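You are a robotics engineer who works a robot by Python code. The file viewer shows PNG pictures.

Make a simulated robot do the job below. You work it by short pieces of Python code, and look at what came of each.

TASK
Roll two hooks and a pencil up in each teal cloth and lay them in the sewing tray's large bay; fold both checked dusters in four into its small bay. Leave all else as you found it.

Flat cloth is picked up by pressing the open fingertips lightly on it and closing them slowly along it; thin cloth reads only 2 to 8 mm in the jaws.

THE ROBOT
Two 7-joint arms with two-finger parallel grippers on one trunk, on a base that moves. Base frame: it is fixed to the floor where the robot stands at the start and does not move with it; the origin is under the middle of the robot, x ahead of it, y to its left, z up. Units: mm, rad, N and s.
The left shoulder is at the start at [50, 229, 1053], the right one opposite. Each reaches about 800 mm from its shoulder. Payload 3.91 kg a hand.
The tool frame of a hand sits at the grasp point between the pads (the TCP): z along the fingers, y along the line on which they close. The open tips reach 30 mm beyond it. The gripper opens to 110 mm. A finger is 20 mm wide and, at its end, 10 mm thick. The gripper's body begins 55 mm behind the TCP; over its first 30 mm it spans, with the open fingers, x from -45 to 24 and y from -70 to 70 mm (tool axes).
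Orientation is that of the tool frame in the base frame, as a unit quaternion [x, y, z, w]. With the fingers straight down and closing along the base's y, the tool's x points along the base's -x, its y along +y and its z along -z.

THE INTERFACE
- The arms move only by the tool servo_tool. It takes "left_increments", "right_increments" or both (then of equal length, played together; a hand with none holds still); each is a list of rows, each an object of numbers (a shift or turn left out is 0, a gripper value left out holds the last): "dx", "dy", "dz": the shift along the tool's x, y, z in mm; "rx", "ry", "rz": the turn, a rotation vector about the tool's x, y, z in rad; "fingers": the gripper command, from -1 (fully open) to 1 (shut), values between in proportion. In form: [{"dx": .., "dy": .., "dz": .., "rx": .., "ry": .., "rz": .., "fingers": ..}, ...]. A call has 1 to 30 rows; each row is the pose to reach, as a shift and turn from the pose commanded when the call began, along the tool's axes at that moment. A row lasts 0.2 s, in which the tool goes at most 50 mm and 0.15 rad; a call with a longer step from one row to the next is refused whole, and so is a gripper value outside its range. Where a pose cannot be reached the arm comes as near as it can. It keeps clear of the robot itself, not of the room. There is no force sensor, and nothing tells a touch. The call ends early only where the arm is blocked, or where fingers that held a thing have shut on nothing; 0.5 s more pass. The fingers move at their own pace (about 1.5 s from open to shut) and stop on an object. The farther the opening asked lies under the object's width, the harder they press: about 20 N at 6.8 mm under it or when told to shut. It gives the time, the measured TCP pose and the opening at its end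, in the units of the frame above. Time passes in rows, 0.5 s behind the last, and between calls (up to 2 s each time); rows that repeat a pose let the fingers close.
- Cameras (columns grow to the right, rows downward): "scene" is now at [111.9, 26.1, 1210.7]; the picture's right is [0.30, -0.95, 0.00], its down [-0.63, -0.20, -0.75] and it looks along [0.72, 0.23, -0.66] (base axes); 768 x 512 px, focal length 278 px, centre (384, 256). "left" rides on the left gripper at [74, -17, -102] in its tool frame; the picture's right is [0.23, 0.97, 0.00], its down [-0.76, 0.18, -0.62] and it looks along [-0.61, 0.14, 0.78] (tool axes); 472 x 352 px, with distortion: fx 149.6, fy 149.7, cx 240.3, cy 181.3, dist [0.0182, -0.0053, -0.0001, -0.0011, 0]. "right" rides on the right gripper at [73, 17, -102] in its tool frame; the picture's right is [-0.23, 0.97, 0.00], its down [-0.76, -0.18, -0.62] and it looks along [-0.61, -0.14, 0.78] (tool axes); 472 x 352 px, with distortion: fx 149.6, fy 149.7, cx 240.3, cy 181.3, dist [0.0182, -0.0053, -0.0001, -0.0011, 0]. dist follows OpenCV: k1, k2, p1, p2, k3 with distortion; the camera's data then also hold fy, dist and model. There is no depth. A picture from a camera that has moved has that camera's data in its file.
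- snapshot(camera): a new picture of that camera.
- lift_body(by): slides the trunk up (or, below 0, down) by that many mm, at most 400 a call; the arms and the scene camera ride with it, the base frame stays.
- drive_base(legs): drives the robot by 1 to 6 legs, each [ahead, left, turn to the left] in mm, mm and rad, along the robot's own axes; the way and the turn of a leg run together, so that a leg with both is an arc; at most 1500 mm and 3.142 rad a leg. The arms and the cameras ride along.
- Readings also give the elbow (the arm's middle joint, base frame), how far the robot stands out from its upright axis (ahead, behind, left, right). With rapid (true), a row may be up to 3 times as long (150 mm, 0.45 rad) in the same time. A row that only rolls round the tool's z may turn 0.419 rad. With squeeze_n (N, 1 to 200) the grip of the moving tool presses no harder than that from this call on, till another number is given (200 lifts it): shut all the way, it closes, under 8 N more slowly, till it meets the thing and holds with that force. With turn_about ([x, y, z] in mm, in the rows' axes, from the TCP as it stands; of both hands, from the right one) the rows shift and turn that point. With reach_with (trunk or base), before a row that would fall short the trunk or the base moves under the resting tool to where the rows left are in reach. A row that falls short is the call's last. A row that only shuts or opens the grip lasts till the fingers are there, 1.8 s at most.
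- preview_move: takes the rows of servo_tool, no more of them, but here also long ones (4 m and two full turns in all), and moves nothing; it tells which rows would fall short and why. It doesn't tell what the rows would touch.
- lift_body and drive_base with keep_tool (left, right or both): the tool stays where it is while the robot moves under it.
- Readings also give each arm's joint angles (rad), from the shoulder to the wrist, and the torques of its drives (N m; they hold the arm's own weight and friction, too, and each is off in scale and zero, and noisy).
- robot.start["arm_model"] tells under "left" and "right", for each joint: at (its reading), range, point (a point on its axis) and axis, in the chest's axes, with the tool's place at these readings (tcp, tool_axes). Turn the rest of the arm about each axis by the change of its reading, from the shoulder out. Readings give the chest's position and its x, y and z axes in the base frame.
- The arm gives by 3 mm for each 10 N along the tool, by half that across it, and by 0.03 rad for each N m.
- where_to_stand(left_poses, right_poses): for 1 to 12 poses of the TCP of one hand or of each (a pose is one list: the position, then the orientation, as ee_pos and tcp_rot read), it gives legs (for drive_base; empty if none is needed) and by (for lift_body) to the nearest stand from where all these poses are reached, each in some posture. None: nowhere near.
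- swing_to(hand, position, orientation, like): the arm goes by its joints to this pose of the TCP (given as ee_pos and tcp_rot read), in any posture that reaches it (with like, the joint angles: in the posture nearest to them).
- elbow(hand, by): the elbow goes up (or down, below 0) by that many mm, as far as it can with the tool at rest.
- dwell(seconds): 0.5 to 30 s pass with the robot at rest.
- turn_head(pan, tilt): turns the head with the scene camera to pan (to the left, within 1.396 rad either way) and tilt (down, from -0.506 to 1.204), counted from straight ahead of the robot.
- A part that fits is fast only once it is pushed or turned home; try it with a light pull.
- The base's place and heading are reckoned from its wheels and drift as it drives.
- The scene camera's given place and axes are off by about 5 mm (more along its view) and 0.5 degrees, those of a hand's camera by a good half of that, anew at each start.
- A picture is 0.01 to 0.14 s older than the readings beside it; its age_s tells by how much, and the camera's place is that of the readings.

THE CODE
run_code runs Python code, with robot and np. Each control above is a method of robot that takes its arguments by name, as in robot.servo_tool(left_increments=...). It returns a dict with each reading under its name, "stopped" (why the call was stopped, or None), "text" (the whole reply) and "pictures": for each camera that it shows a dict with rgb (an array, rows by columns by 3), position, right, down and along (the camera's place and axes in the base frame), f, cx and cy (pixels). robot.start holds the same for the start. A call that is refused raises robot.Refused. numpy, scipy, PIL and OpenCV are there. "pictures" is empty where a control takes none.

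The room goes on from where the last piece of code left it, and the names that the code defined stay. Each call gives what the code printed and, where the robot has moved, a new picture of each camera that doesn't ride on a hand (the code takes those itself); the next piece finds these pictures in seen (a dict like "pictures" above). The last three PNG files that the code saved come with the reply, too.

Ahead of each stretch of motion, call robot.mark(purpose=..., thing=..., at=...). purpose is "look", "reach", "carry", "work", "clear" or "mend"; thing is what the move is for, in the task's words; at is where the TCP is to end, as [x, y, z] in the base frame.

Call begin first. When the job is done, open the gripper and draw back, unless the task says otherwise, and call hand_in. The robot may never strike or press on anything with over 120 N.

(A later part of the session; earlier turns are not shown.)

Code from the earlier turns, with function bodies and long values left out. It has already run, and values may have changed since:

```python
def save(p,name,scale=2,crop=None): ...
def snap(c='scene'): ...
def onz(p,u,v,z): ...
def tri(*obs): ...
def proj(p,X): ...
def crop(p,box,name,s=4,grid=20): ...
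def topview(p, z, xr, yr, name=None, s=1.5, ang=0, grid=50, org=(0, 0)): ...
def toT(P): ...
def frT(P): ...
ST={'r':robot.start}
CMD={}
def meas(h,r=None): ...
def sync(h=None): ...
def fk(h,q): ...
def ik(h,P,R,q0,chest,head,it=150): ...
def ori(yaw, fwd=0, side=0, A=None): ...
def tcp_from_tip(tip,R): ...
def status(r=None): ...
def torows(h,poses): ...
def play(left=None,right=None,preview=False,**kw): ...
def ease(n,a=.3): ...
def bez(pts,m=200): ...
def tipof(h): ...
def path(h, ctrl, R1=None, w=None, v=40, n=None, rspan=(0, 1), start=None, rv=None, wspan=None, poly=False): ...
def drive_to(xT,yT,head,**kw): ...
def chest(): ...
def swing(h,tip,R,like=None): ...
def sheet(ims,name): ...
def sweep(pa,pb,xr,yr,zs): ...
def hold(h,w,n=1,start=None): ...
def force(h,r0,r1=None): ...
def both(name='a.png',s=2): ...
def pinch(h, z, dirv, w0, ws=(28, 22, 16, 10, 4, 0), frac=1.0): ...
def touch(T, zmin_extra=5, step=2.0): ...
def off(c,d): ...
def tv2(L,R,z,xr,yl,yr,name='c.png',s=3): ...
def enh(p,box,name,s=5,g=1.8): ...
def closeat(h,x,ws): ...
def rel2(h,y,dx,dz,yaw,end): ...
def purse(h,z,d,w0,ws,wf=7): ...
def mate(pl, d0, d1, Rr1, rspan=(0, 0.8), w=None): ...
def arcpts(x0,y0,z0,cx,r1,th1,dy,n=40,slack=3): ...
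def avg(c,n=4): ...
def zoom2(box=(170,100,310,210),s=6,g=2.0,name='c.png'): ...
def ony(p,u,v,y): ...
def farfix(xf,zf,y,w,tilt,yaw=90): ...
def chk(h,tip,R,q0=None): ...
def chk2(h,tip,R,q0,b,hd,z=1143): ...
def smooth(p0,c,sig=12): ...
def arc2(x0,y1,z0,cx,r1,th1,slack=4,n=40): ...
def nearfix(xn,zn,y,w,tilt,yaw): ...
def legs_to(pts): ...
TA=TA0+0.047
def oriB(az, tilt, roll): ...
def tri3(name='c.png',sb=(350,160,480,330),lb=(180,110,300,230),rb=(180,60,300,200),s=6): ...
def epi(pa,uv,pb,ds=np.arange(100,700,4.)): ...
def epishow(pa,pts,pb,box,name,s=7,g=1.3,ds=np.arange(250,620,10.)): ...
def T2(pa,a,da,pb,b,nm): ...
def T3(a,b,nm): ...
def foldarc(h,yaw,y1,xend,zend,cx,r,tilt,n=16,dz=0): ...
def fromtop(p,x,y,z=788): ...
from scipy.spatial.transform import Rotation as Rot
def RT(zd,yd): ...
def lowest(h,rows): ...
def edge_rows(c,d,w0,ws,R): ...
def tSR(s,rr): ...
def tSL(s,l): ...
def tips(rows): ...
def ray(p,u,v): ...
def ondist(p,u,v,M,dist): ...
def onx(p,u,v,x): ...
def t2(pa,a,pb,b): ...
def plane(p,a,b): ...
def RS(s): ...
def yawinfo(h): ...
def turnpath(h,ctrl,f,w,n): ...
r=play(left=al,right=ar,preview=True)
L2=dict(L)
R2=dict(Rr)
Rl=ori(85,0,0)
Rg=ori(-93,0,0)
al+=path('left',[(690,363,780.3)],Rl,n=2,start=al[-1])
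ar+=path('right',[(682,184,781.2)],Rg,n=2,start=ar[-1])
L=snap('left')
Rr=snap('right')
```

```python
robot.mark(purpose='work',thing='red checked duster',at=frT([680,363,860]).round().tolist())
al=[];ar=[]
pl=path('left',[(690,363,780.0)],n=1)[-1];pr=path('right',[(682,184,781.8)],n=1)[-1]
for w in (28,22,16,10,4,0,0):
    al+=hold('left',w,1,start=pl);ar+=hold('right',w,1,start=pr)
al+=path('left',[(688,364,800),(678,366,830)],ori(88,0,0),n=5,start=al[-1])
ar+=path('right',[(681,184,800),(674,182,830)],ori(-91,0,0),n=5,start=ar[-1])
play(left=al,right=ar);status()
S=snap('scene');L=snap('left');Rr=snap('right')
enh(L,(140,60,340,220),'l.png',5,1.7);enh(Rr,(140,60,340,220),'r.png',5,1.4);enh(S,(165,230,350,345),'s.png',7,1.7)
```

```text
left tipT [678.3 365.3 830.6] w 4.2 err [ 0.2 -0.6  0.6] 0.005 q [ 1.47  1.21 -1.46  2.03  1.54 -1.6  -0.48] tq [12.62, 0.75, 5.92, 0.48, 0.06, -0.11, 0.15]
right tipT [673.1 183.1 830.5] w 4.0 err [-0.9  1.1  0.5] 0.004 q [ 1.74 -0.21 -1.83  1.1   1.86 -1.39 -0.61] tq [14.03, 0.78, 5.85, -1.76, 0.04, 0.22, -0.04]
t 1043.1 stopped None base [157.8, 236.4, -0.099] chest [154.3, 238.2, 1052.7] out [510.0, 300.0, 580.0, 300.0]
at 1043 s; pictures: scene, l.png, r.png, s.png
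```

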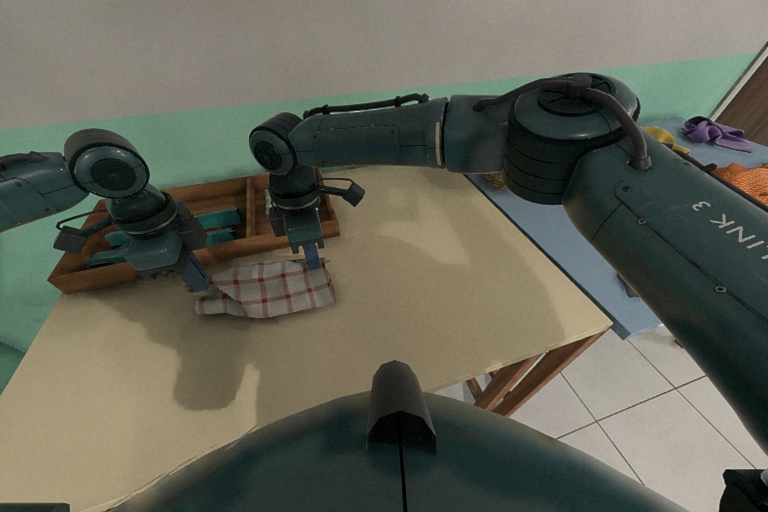

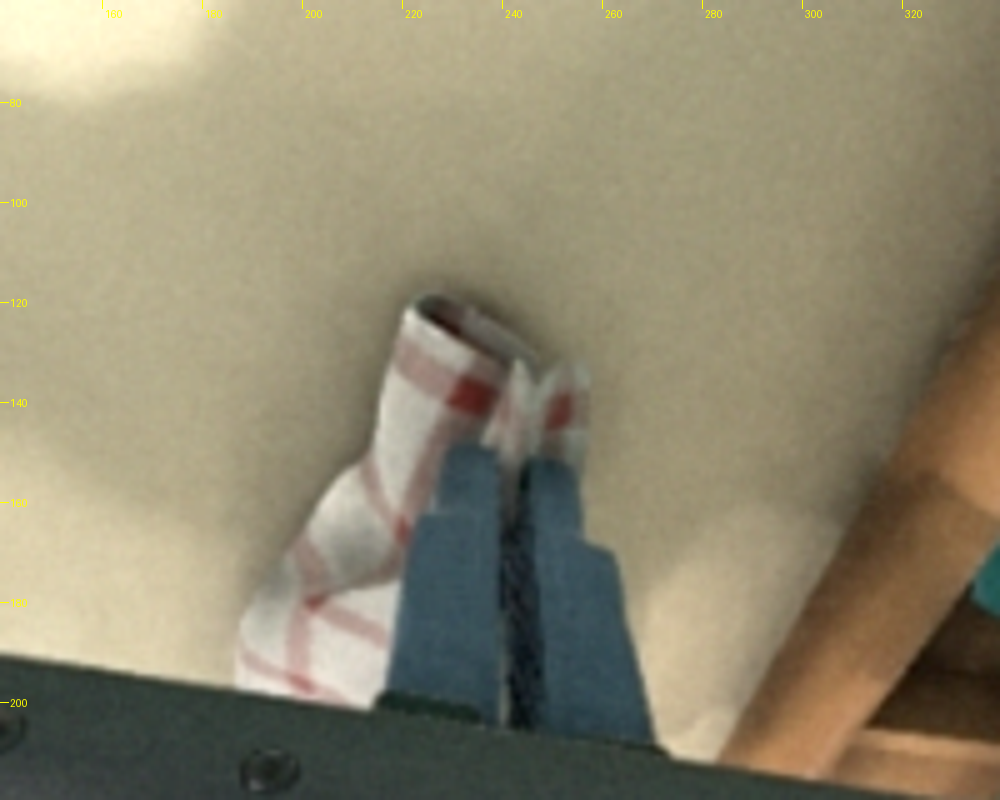

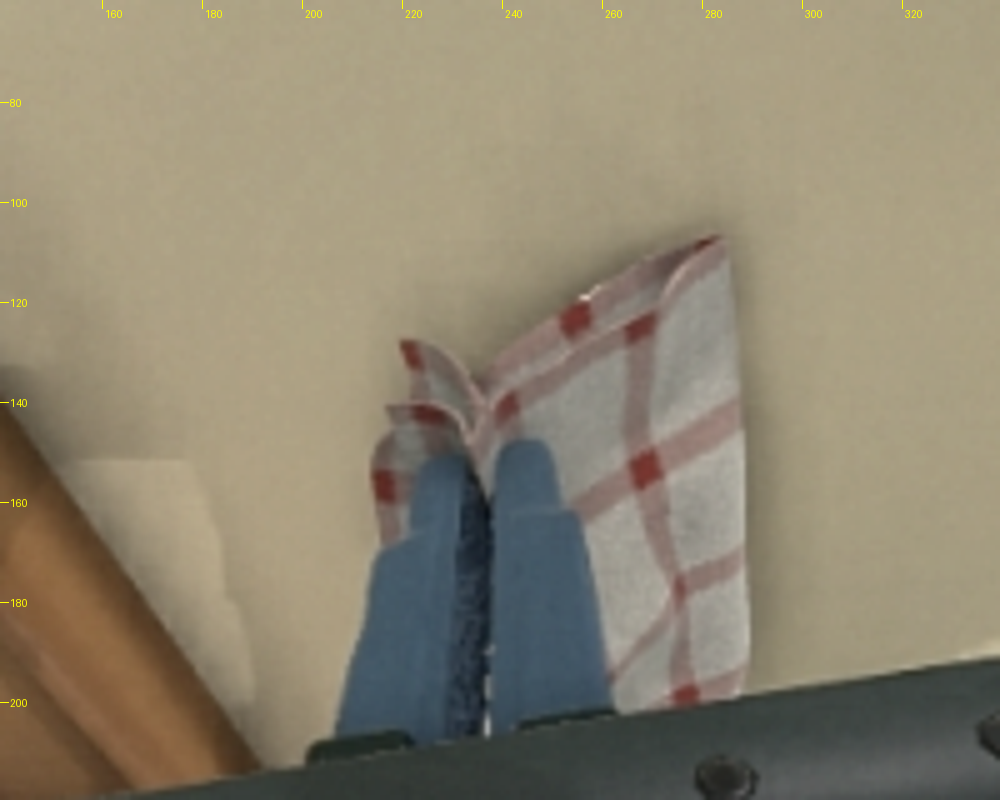

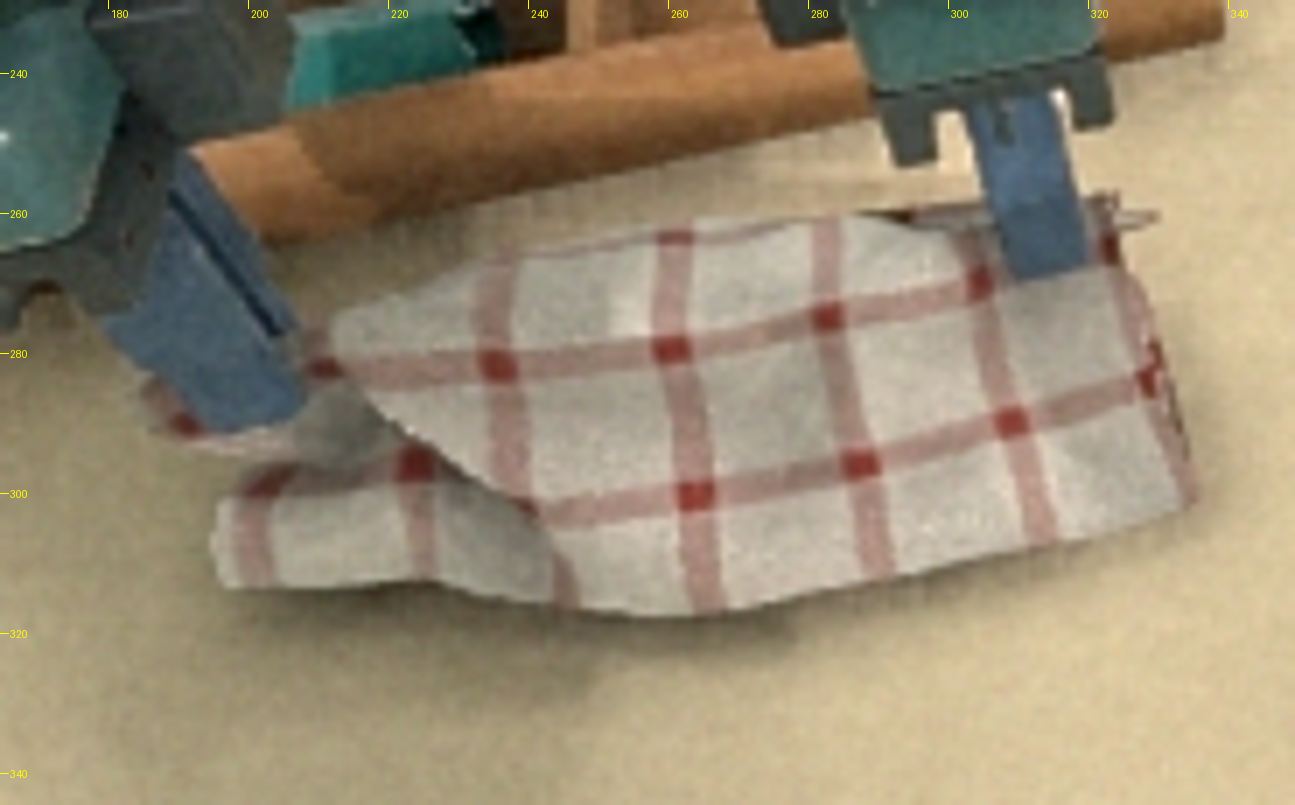

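```python
al=path('left',[(672,369,870),(660,371,915)],ori(90,0,0),n=6)
ar=path('right',[(670,181,870),(658,181,915)],ori(-90,0,0),n=6)
robot.mark(purpose='work',thing='red checked duster',at=frT([660,371,945]).round().tolist())
play(left=al,right=ar);status()
S=avg('scene',3);L=avg('left',3);Rr=avg('right',3)
enh(L,(140,60,340,220),'l.png',5,1.7);enh(Rr,(140,60,340,220),'r.png',5,1.4);enh(S,(145,190,350,345),'s.png',7,1.7)
```

```text
left tipT [659.7 370.6 915.1] w 4.2 err [-0.2 -0.4  0.1] 0.005 q [ 1.65  1.22 -1.38  2.06  1.72 -1.79 -0.4 ] tq [11.37, -1.14, 5.86, -1.08, 0.02, -0.16, 0.11]
right tipT [657.6 182.1 915.6] w 4.0 err [-0.3  1.   0.6] 0.004 q [ 1.89 -0.17 -1.72  1.16  1.94 -1.52 -0.6 ] tq [13.87, 1.35, 5.28, -2.31, -0.11, 0.27, 0.06]
t 1044.9 stopped None base [157.8, 236.4, -0.099] chest [154.4, 238.5, 1053.8] out [500.0, 300.0, 580.0, 300.0]
at 1045 s; pictures: scene, l.png, r.png, s.png
```

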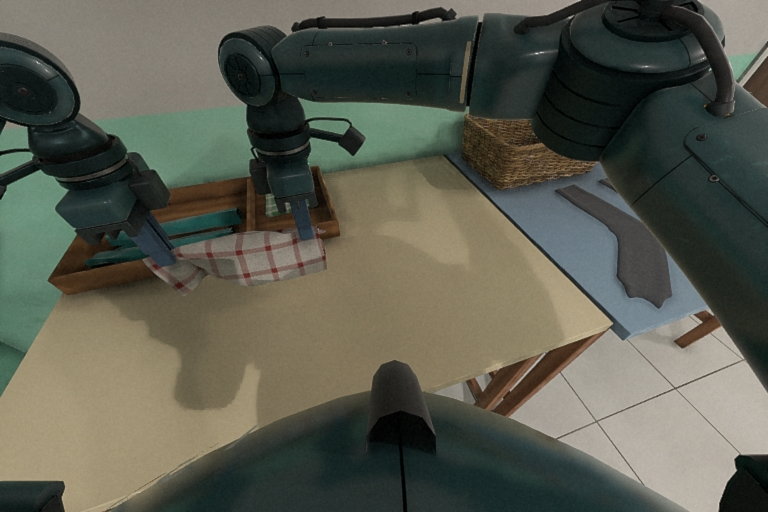

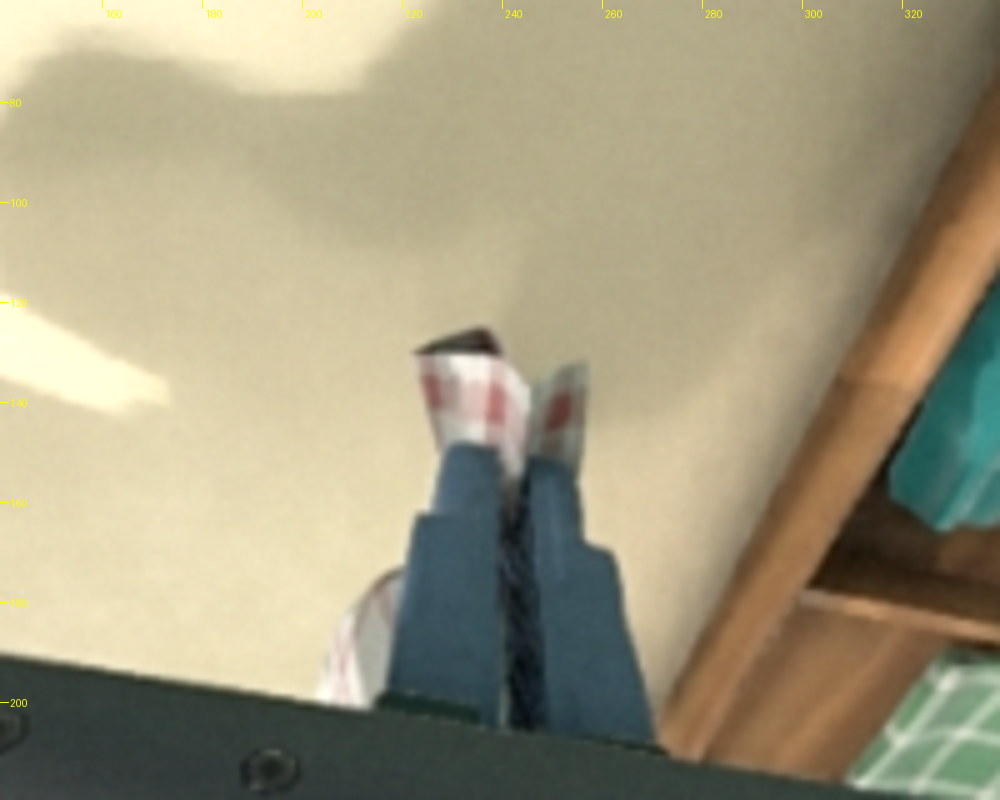

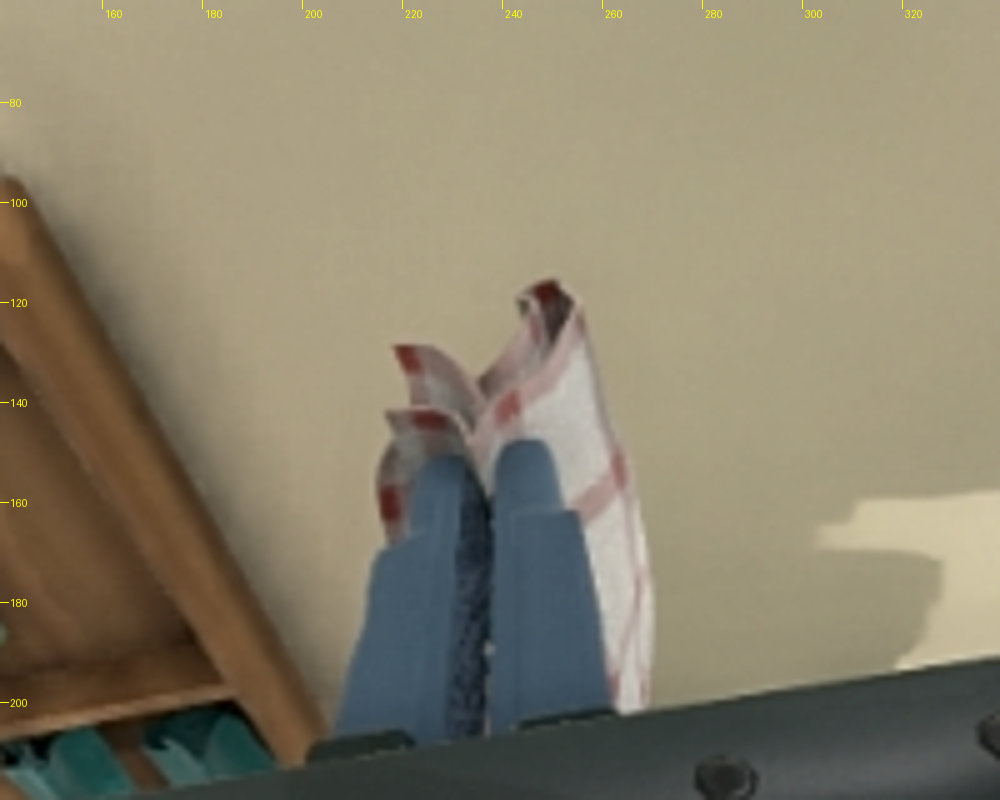

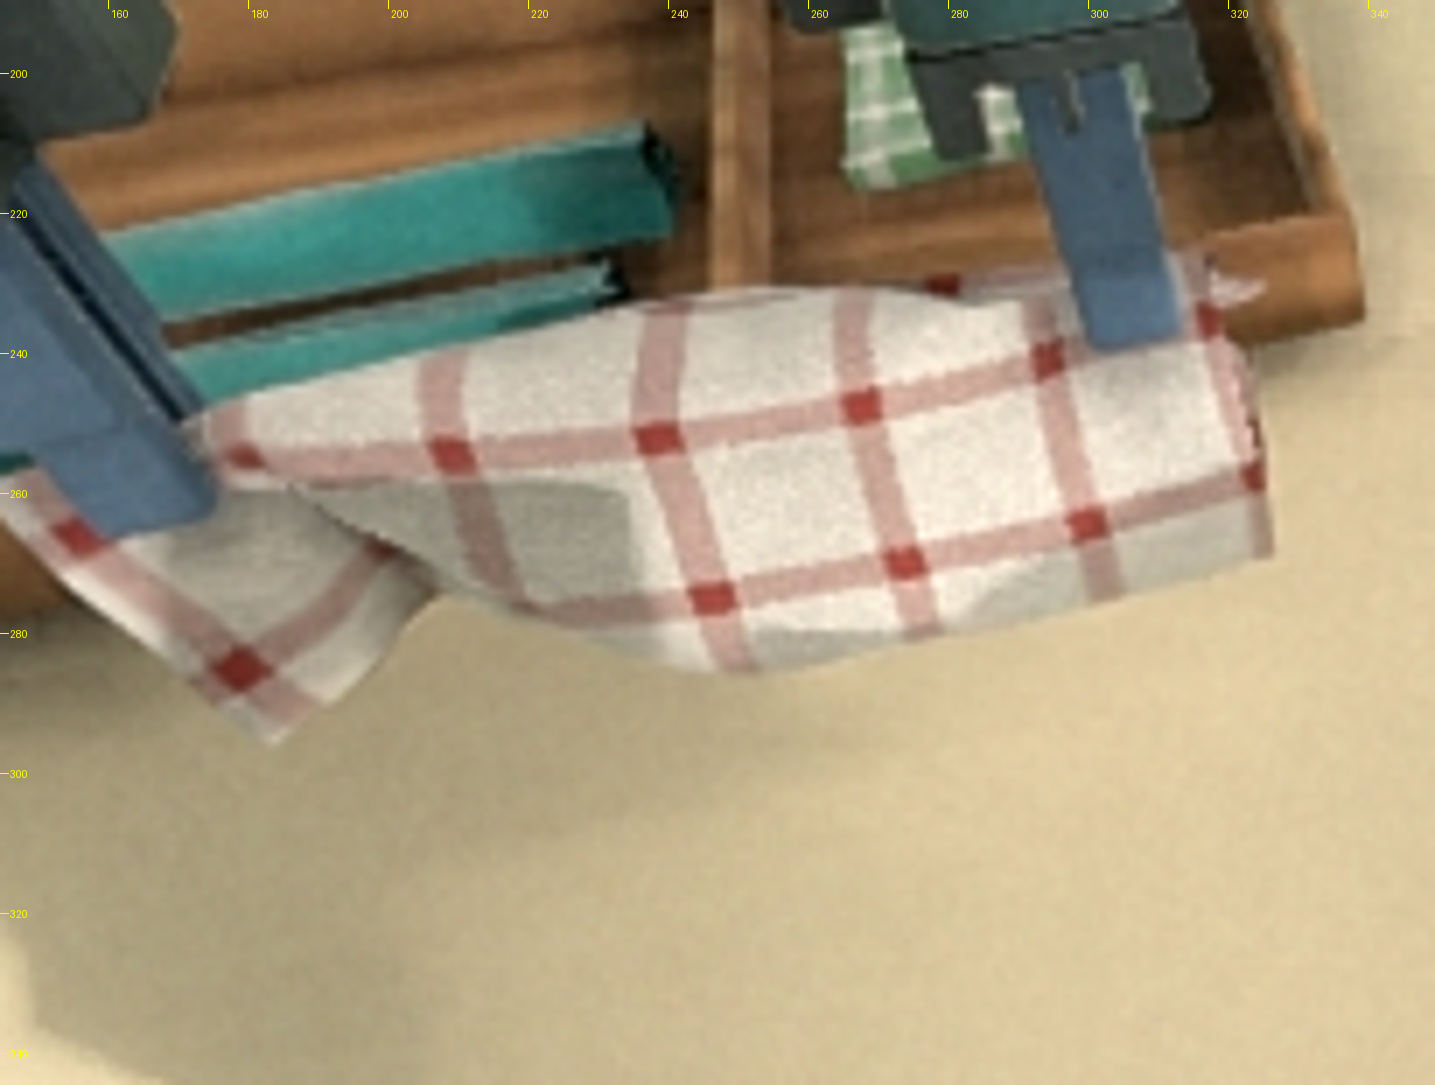

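```python
robot.mark(purpose='mend',thing='red checked duster',at=frT([620,443,1035]).round().tolist())
r=robot.lift_body(by=90);ST['r']=r;sync()
r=drive_to(199,270,0.12);status();yawinfo('left');yawinfo('right')
```

```text
left tipT [ 537.   624.2 1004.9] w 4.2 err [0. 0. 0.] 0.0 q [ 1.66  1.22 -1.39  2.06  1.72 -1.79 -0.4 ] tq [12.44, -1.48, 5.31, -1.12, -0.02, -0.17, 0.13]
right tipT [ 615.   452.9 1005.3] w 4.0 err [0. 0. 0.] 0.0 q [ 1.89 -0.17 -1.72  1.16  1.94 -1.52 -0.6 ] tq [13.62, 2.02, 5.27, -2.0, -0.02, 0.34, -0.02]
t 1048.8 stopped None base [128.9, 310.0, 0.344] chest [131.1, 311.1, 1143.3] out [500.0, 300.0, 580.0, 300.0]
left x [-0.42  0.91  0.  ] z [-0.  0. -1.]
right x [ 0.43 -0.9  -0.  ] z [-0.  0. -1.]
at 1049 s; pictures: scene
```

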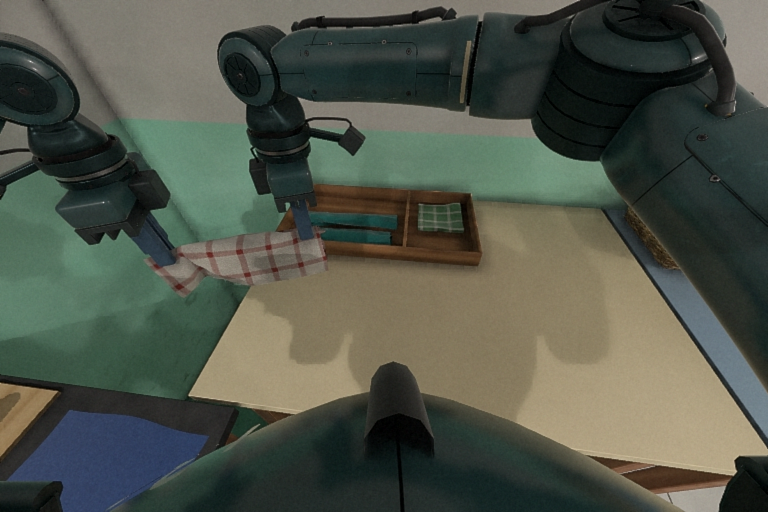

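```python
n=14
ar=path('right',[(605,350,1060),(590,235,1110)],ori(-90,5,-35),n=n)
# left follows on a circle round the right tips so the hem is never taut
TR=tips(ar);al=[]
d0=tipof('left')-tipof('right');print(d0,np.linalg.norm(d0))
R0=CMD['left'][1];R1=ori(90,5,-58);rv=(R1*R0.inv()).as_rotvec()
for s,t in zip(ease(n),TR):
    yaw=np.arctan2(-d0[0],d0[1])*(1-s);el=np.radians(60)*s;Ld=188-6*s
    d=Ld*np.array([-np.sin(yaw)*np.cos(el),np.cos(yaw)*np.cos(el),-np.sin(el)])
    R=Rot.from_rotvec(rv*s)*R0;al.append((tcp_from_tip(frT(t+d),R),R,0))
print(tips(al).round()[[0,6,-1]]);print(max(np.linalg.norm(al[i+1][0]-al[i][0]) for i in range(n-1)))
r=play(left=al,right=ar,preview=True)
```

```text
[-77.98517729 171.30688336  -0.40000053] 188.22299584479023
[[ 539.  619. 1003.]
 [ 570.  501.  967.]
 [ 590.  326.  952.]]
30.509185004689314
every row is in reach
at 1049 s; pictures: scene
```

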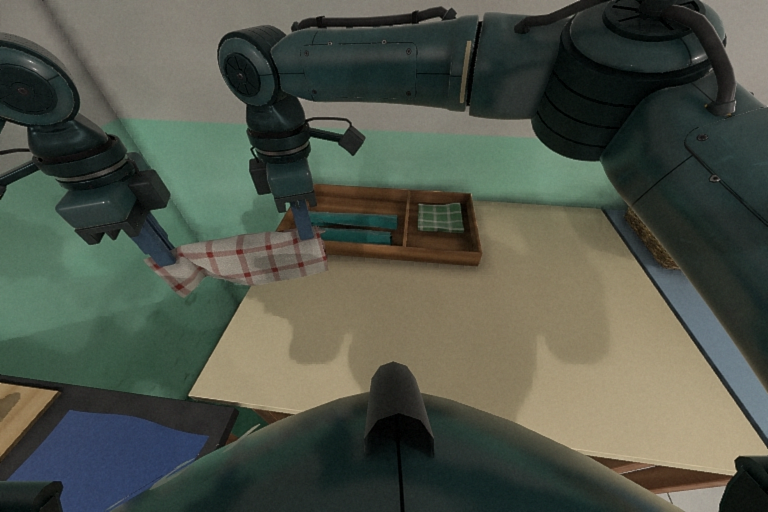

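```python
robot.mark(purpose='mend',thing='red checked duster',at=frT([590,326,952]).round().tolist())
al2=al+hold('left',30,2,start=al[-1])
al2+=path('left',[(588,385,975)],n=4,start=al2[-1])
play(left=al2,right=ar);status()
r=robot.dwell(seconds=1.0);ST['r']=r
S=avg('scene',3);L=avg('left',3);Rr=avg('right',3)
enh(L,(120,40,360,220),'l.png',5,1.9);enh(Rr,(120,40,360,220),'r.png',5,1.4);enh(S,(330,130,560,370),'s.png',5,1.7)
```

```text
left tipT [587.7 384.9 975.6] w 30.0 err [-0.4 -0.1  0.6] 0.003 q [ 1.15  1.   -1.23  1.98  2.12 -0.91 -1.04] tq [14.28, 1.01, 6.1, 1.95, 0.37, 0.68, 0.09]
right tipT [ 590.4  234.8 1110. ] w 4.0 err [ 0.3 -0.3  0. ] 0.005 q [ 2.39  0.05 -2.04  1.6   2.2  -1.84 -0.22] tq [10.97, 2.9, 3.23, -4.47, -0.3, -0.24, 0.02]
t 1054.2 stopped None base [128.8, 310.2, 0.344] chest [130.7, 311.5, 1143.5] out [470.0, 300.0, 550.0, 300.0]
at 1056 s; pictures: scene, l.png, r.png, s.png
```

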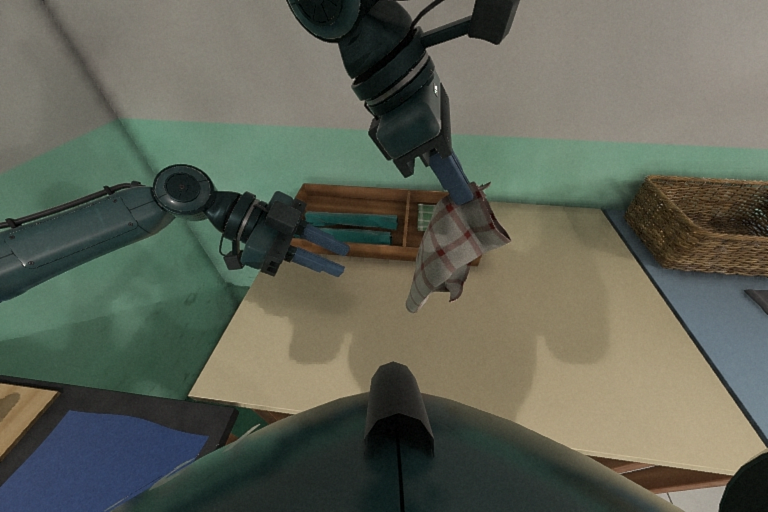

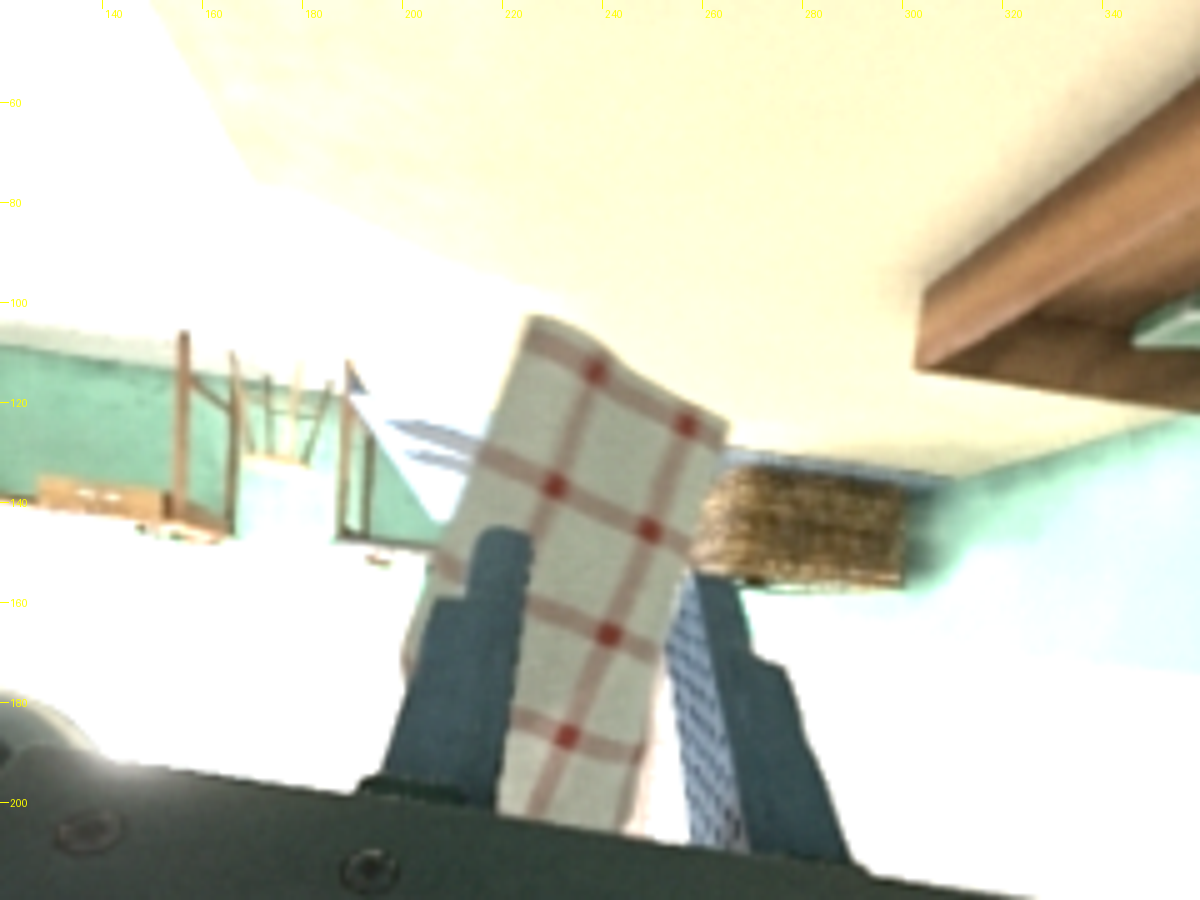

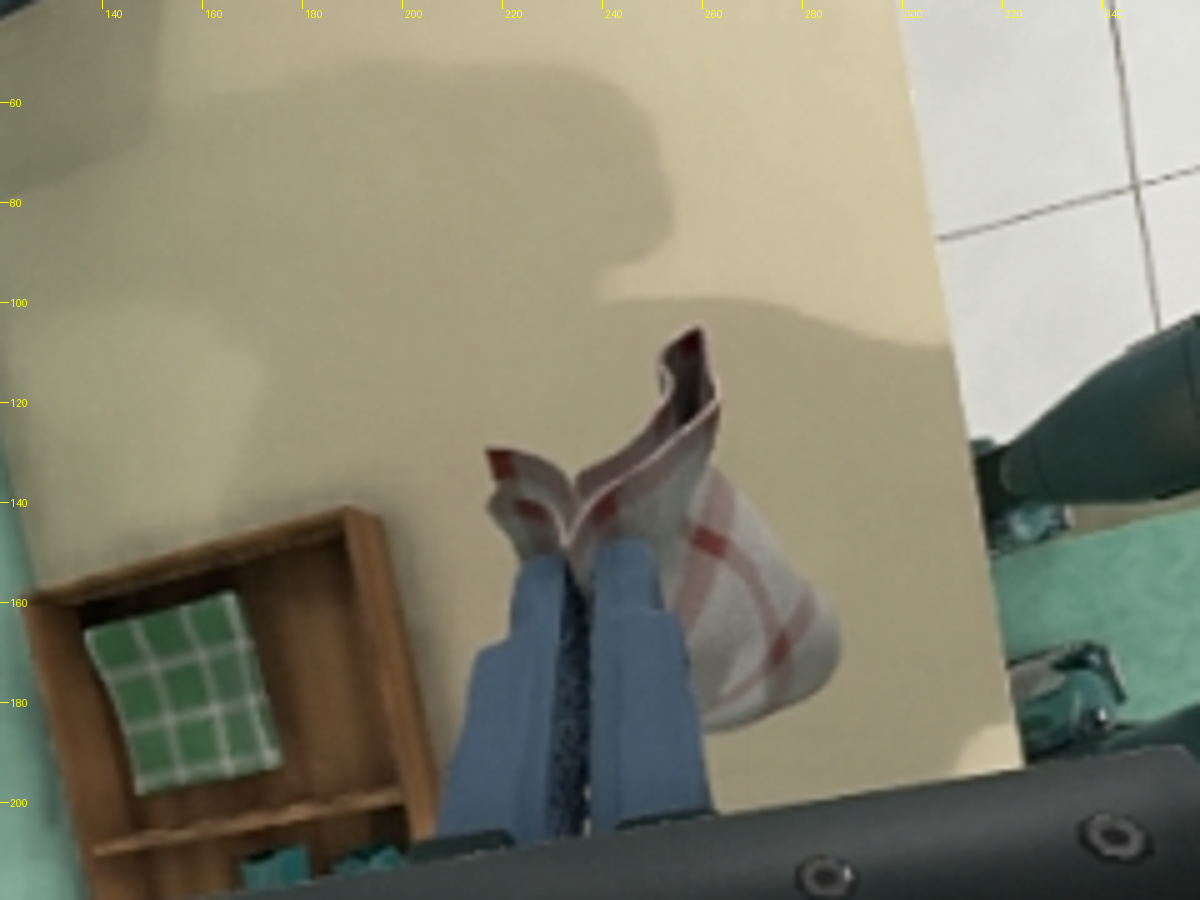

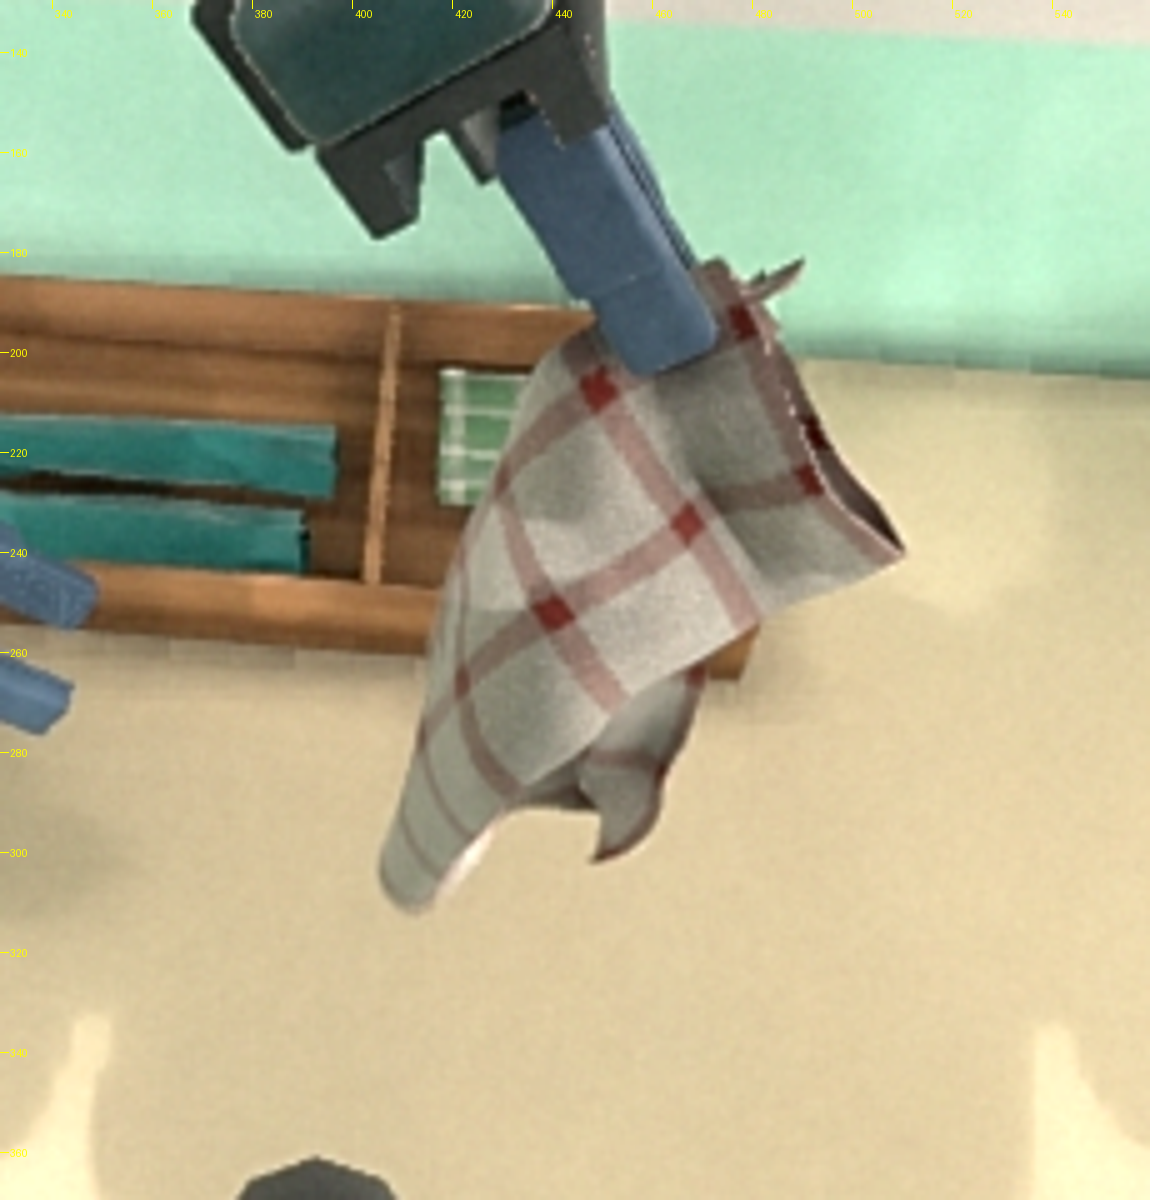

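```python
Rn=Rot.from_euler('z',82,degrees=True)*CMD['right'][1]
ar=path('right',[(590,240,1125)],Rn,n=14)
al=path('left',[(585,375,935)],ori(90,0,-76),n=14)
r=play(left=al,right=ar,preview=True)
if 'every row' in r['text']:
    robot.mark(purpose='mend',thing='red checked duster',at=frT([585,375,935]).round().tolist())
    play(left=al,right=ar);status()
    r=robot.dwell(seconds=0.5);ST['r']=r
    S=avg('scene',3);L=avg('left',3);Rr=avg('right',3)
    enh(L,(120,40,360,220),'l.png',5,1.5);enh(Rr,(120,40,360,220),'r.png',5,1.4);enh(S,(300,130,530,370),'s.png',5,1.7)
```

```text
every row is in reach
left tipT [585.  375.7 935.4] w 30.0 err [-0.   0.7  0.3] 0.003 q [ 0.84  0.94 -1.13  1.82  2.44 -0.89 -1.46] tq [14.38, 2.88, 5.93, 4.18, 0.55, 0.18, 0.11]
right tipT [ 589.8  239.6 1124.7] w 3.8 err [-0.1 -0.5 -0.3] 0.004 q [ 2.41  0.51 -1.75  2.2   1.7  -1.47 -1.21] tq [9.42, -1.37, 3.9, -4.36, -0.68, 0.17, 0.06]
t 1059.9 stopped None base [128.8, 310.2, 0.344] chest [130.8, 311.4, 1143.0] out [470.0, 300.0, 540.0, 420.0]
at 1061 s; pictures: scene, l.png, r.png, s.png
```

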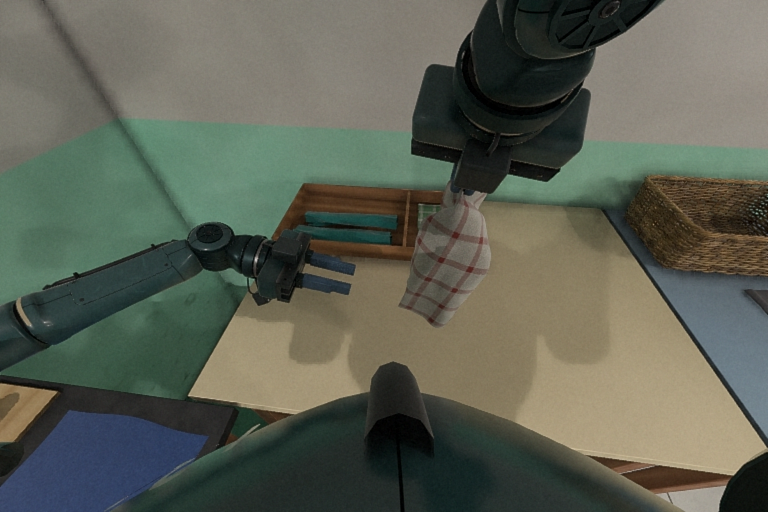

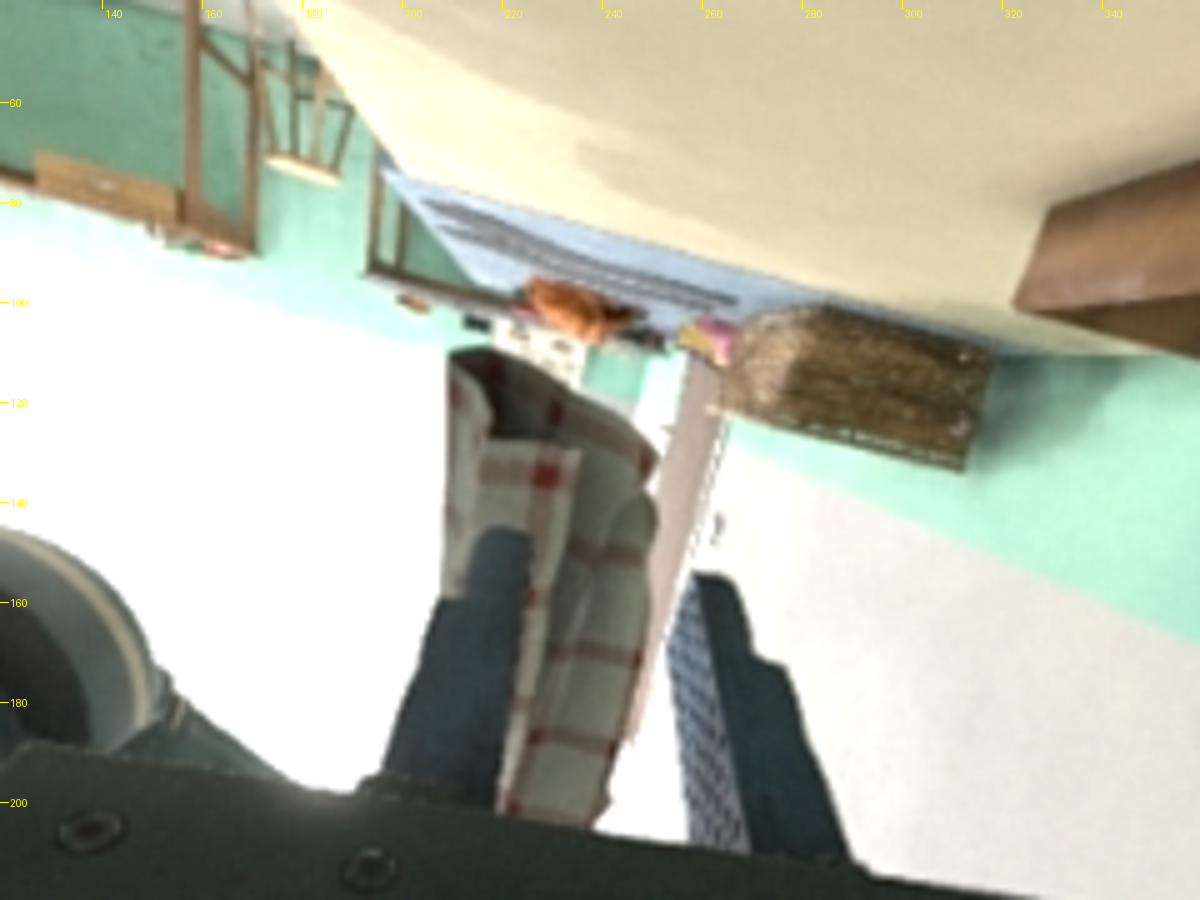

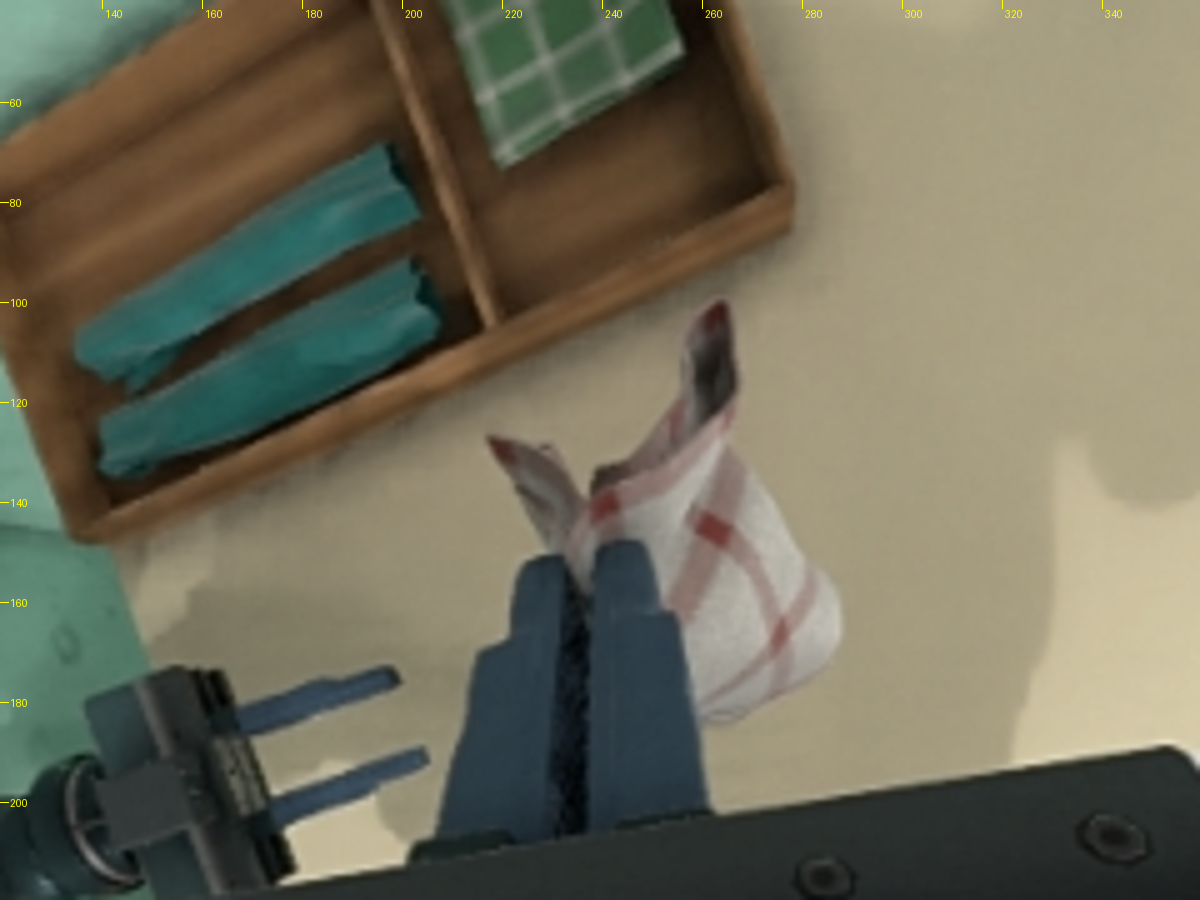

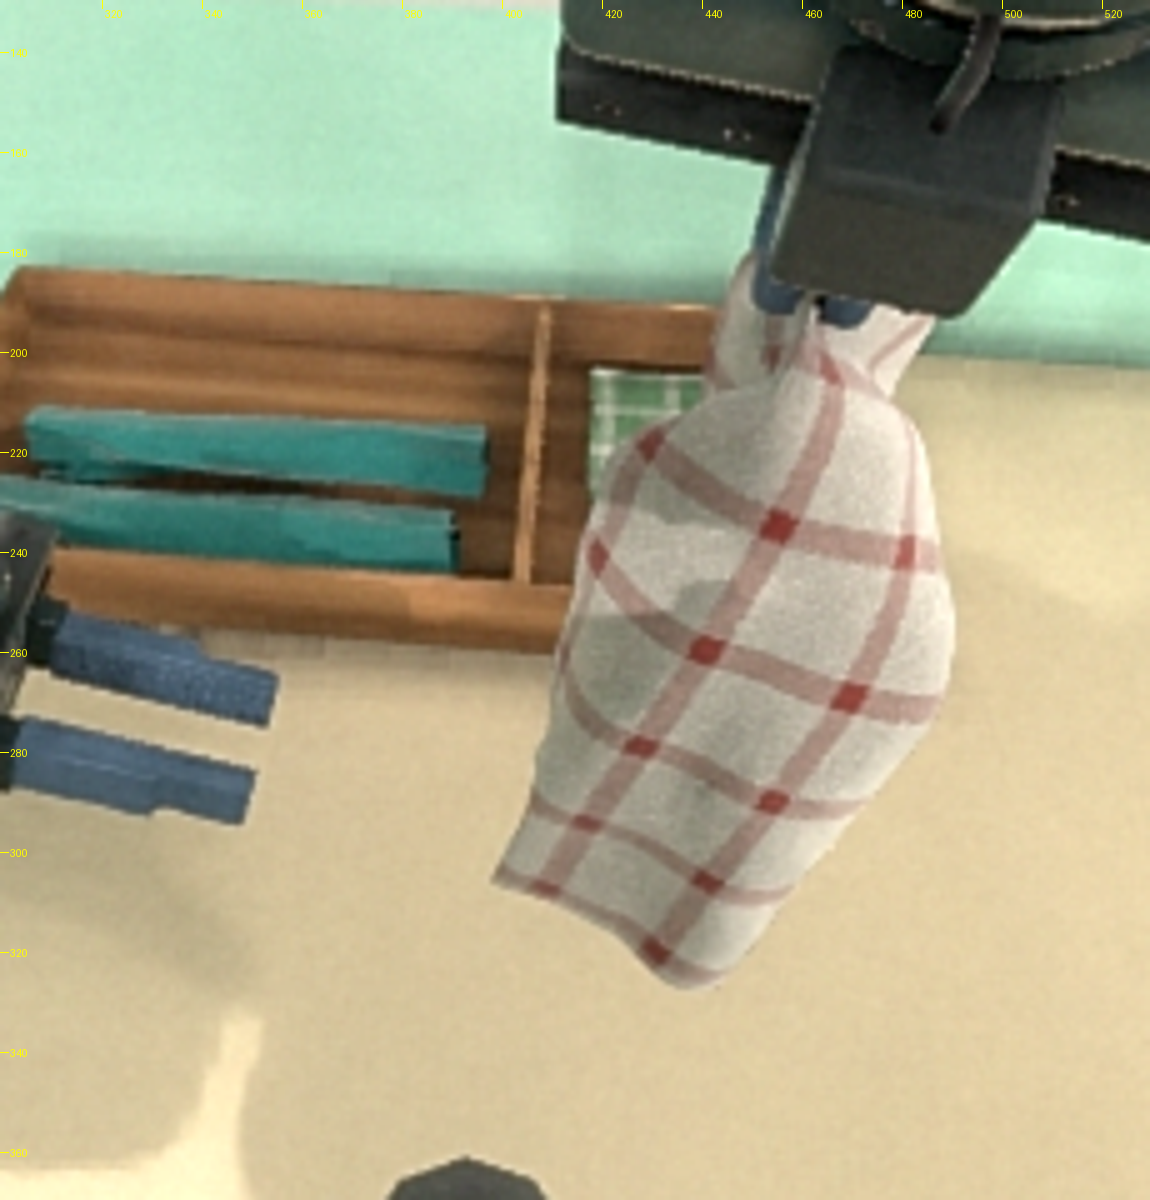

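```python
Rn=Rot.from_euler('z',70,degrees=True)*CMD['right'][1]
ar=path('right',[(625,275,1130)],Rn,n=11)
r=play(right=ar,preview=True)
if 'every row' in r['text']:
    robot.mark(purpose='mend',thing='red checked duster',at=frT([625,275,1130]).round().tolist())
    play(right=ar);status()
    r=robot.dwell(seconds=0.5);ST['r']=r
    S=avg('scene',3);L=avg('left',3);Rr=avg('right',3)
    enh(L,(160,70,320,220),'l.png',7,1.8);enh(S,(300,150,500,350),'s.png',6,1.7)
```

```text
every row is in reach
left tipT [585.1 375.9 935.5] w 30.0 err [0.  0.9 0.5] 0.005 q [ 0.84  0.94 -1.13  1.82  2.44 -0.89 -1.46] tq [13.14, 2.98, 6.02, 3.33, 0.53, 0.13, 0.11]
right tipT [ 624.9  274.5 1130.3] w 3.5 err [-0.1 -0.6  0.2] 0.005 q [ 2.06  0.8  -1.57  2.    1.93 -1.13 -2.82] tq [11.36, -2.49, 5.59, -2.41, -0.23, 0.94, 0.07]
t 1063.3 stopped None base [128.8, 310.2, 0.344] chest [130.7, 311.5, 1143.1] out [470.0, 300.0, 540.0, 500.0]
at 1064 s; pictures: scene, l.png, s.png
```

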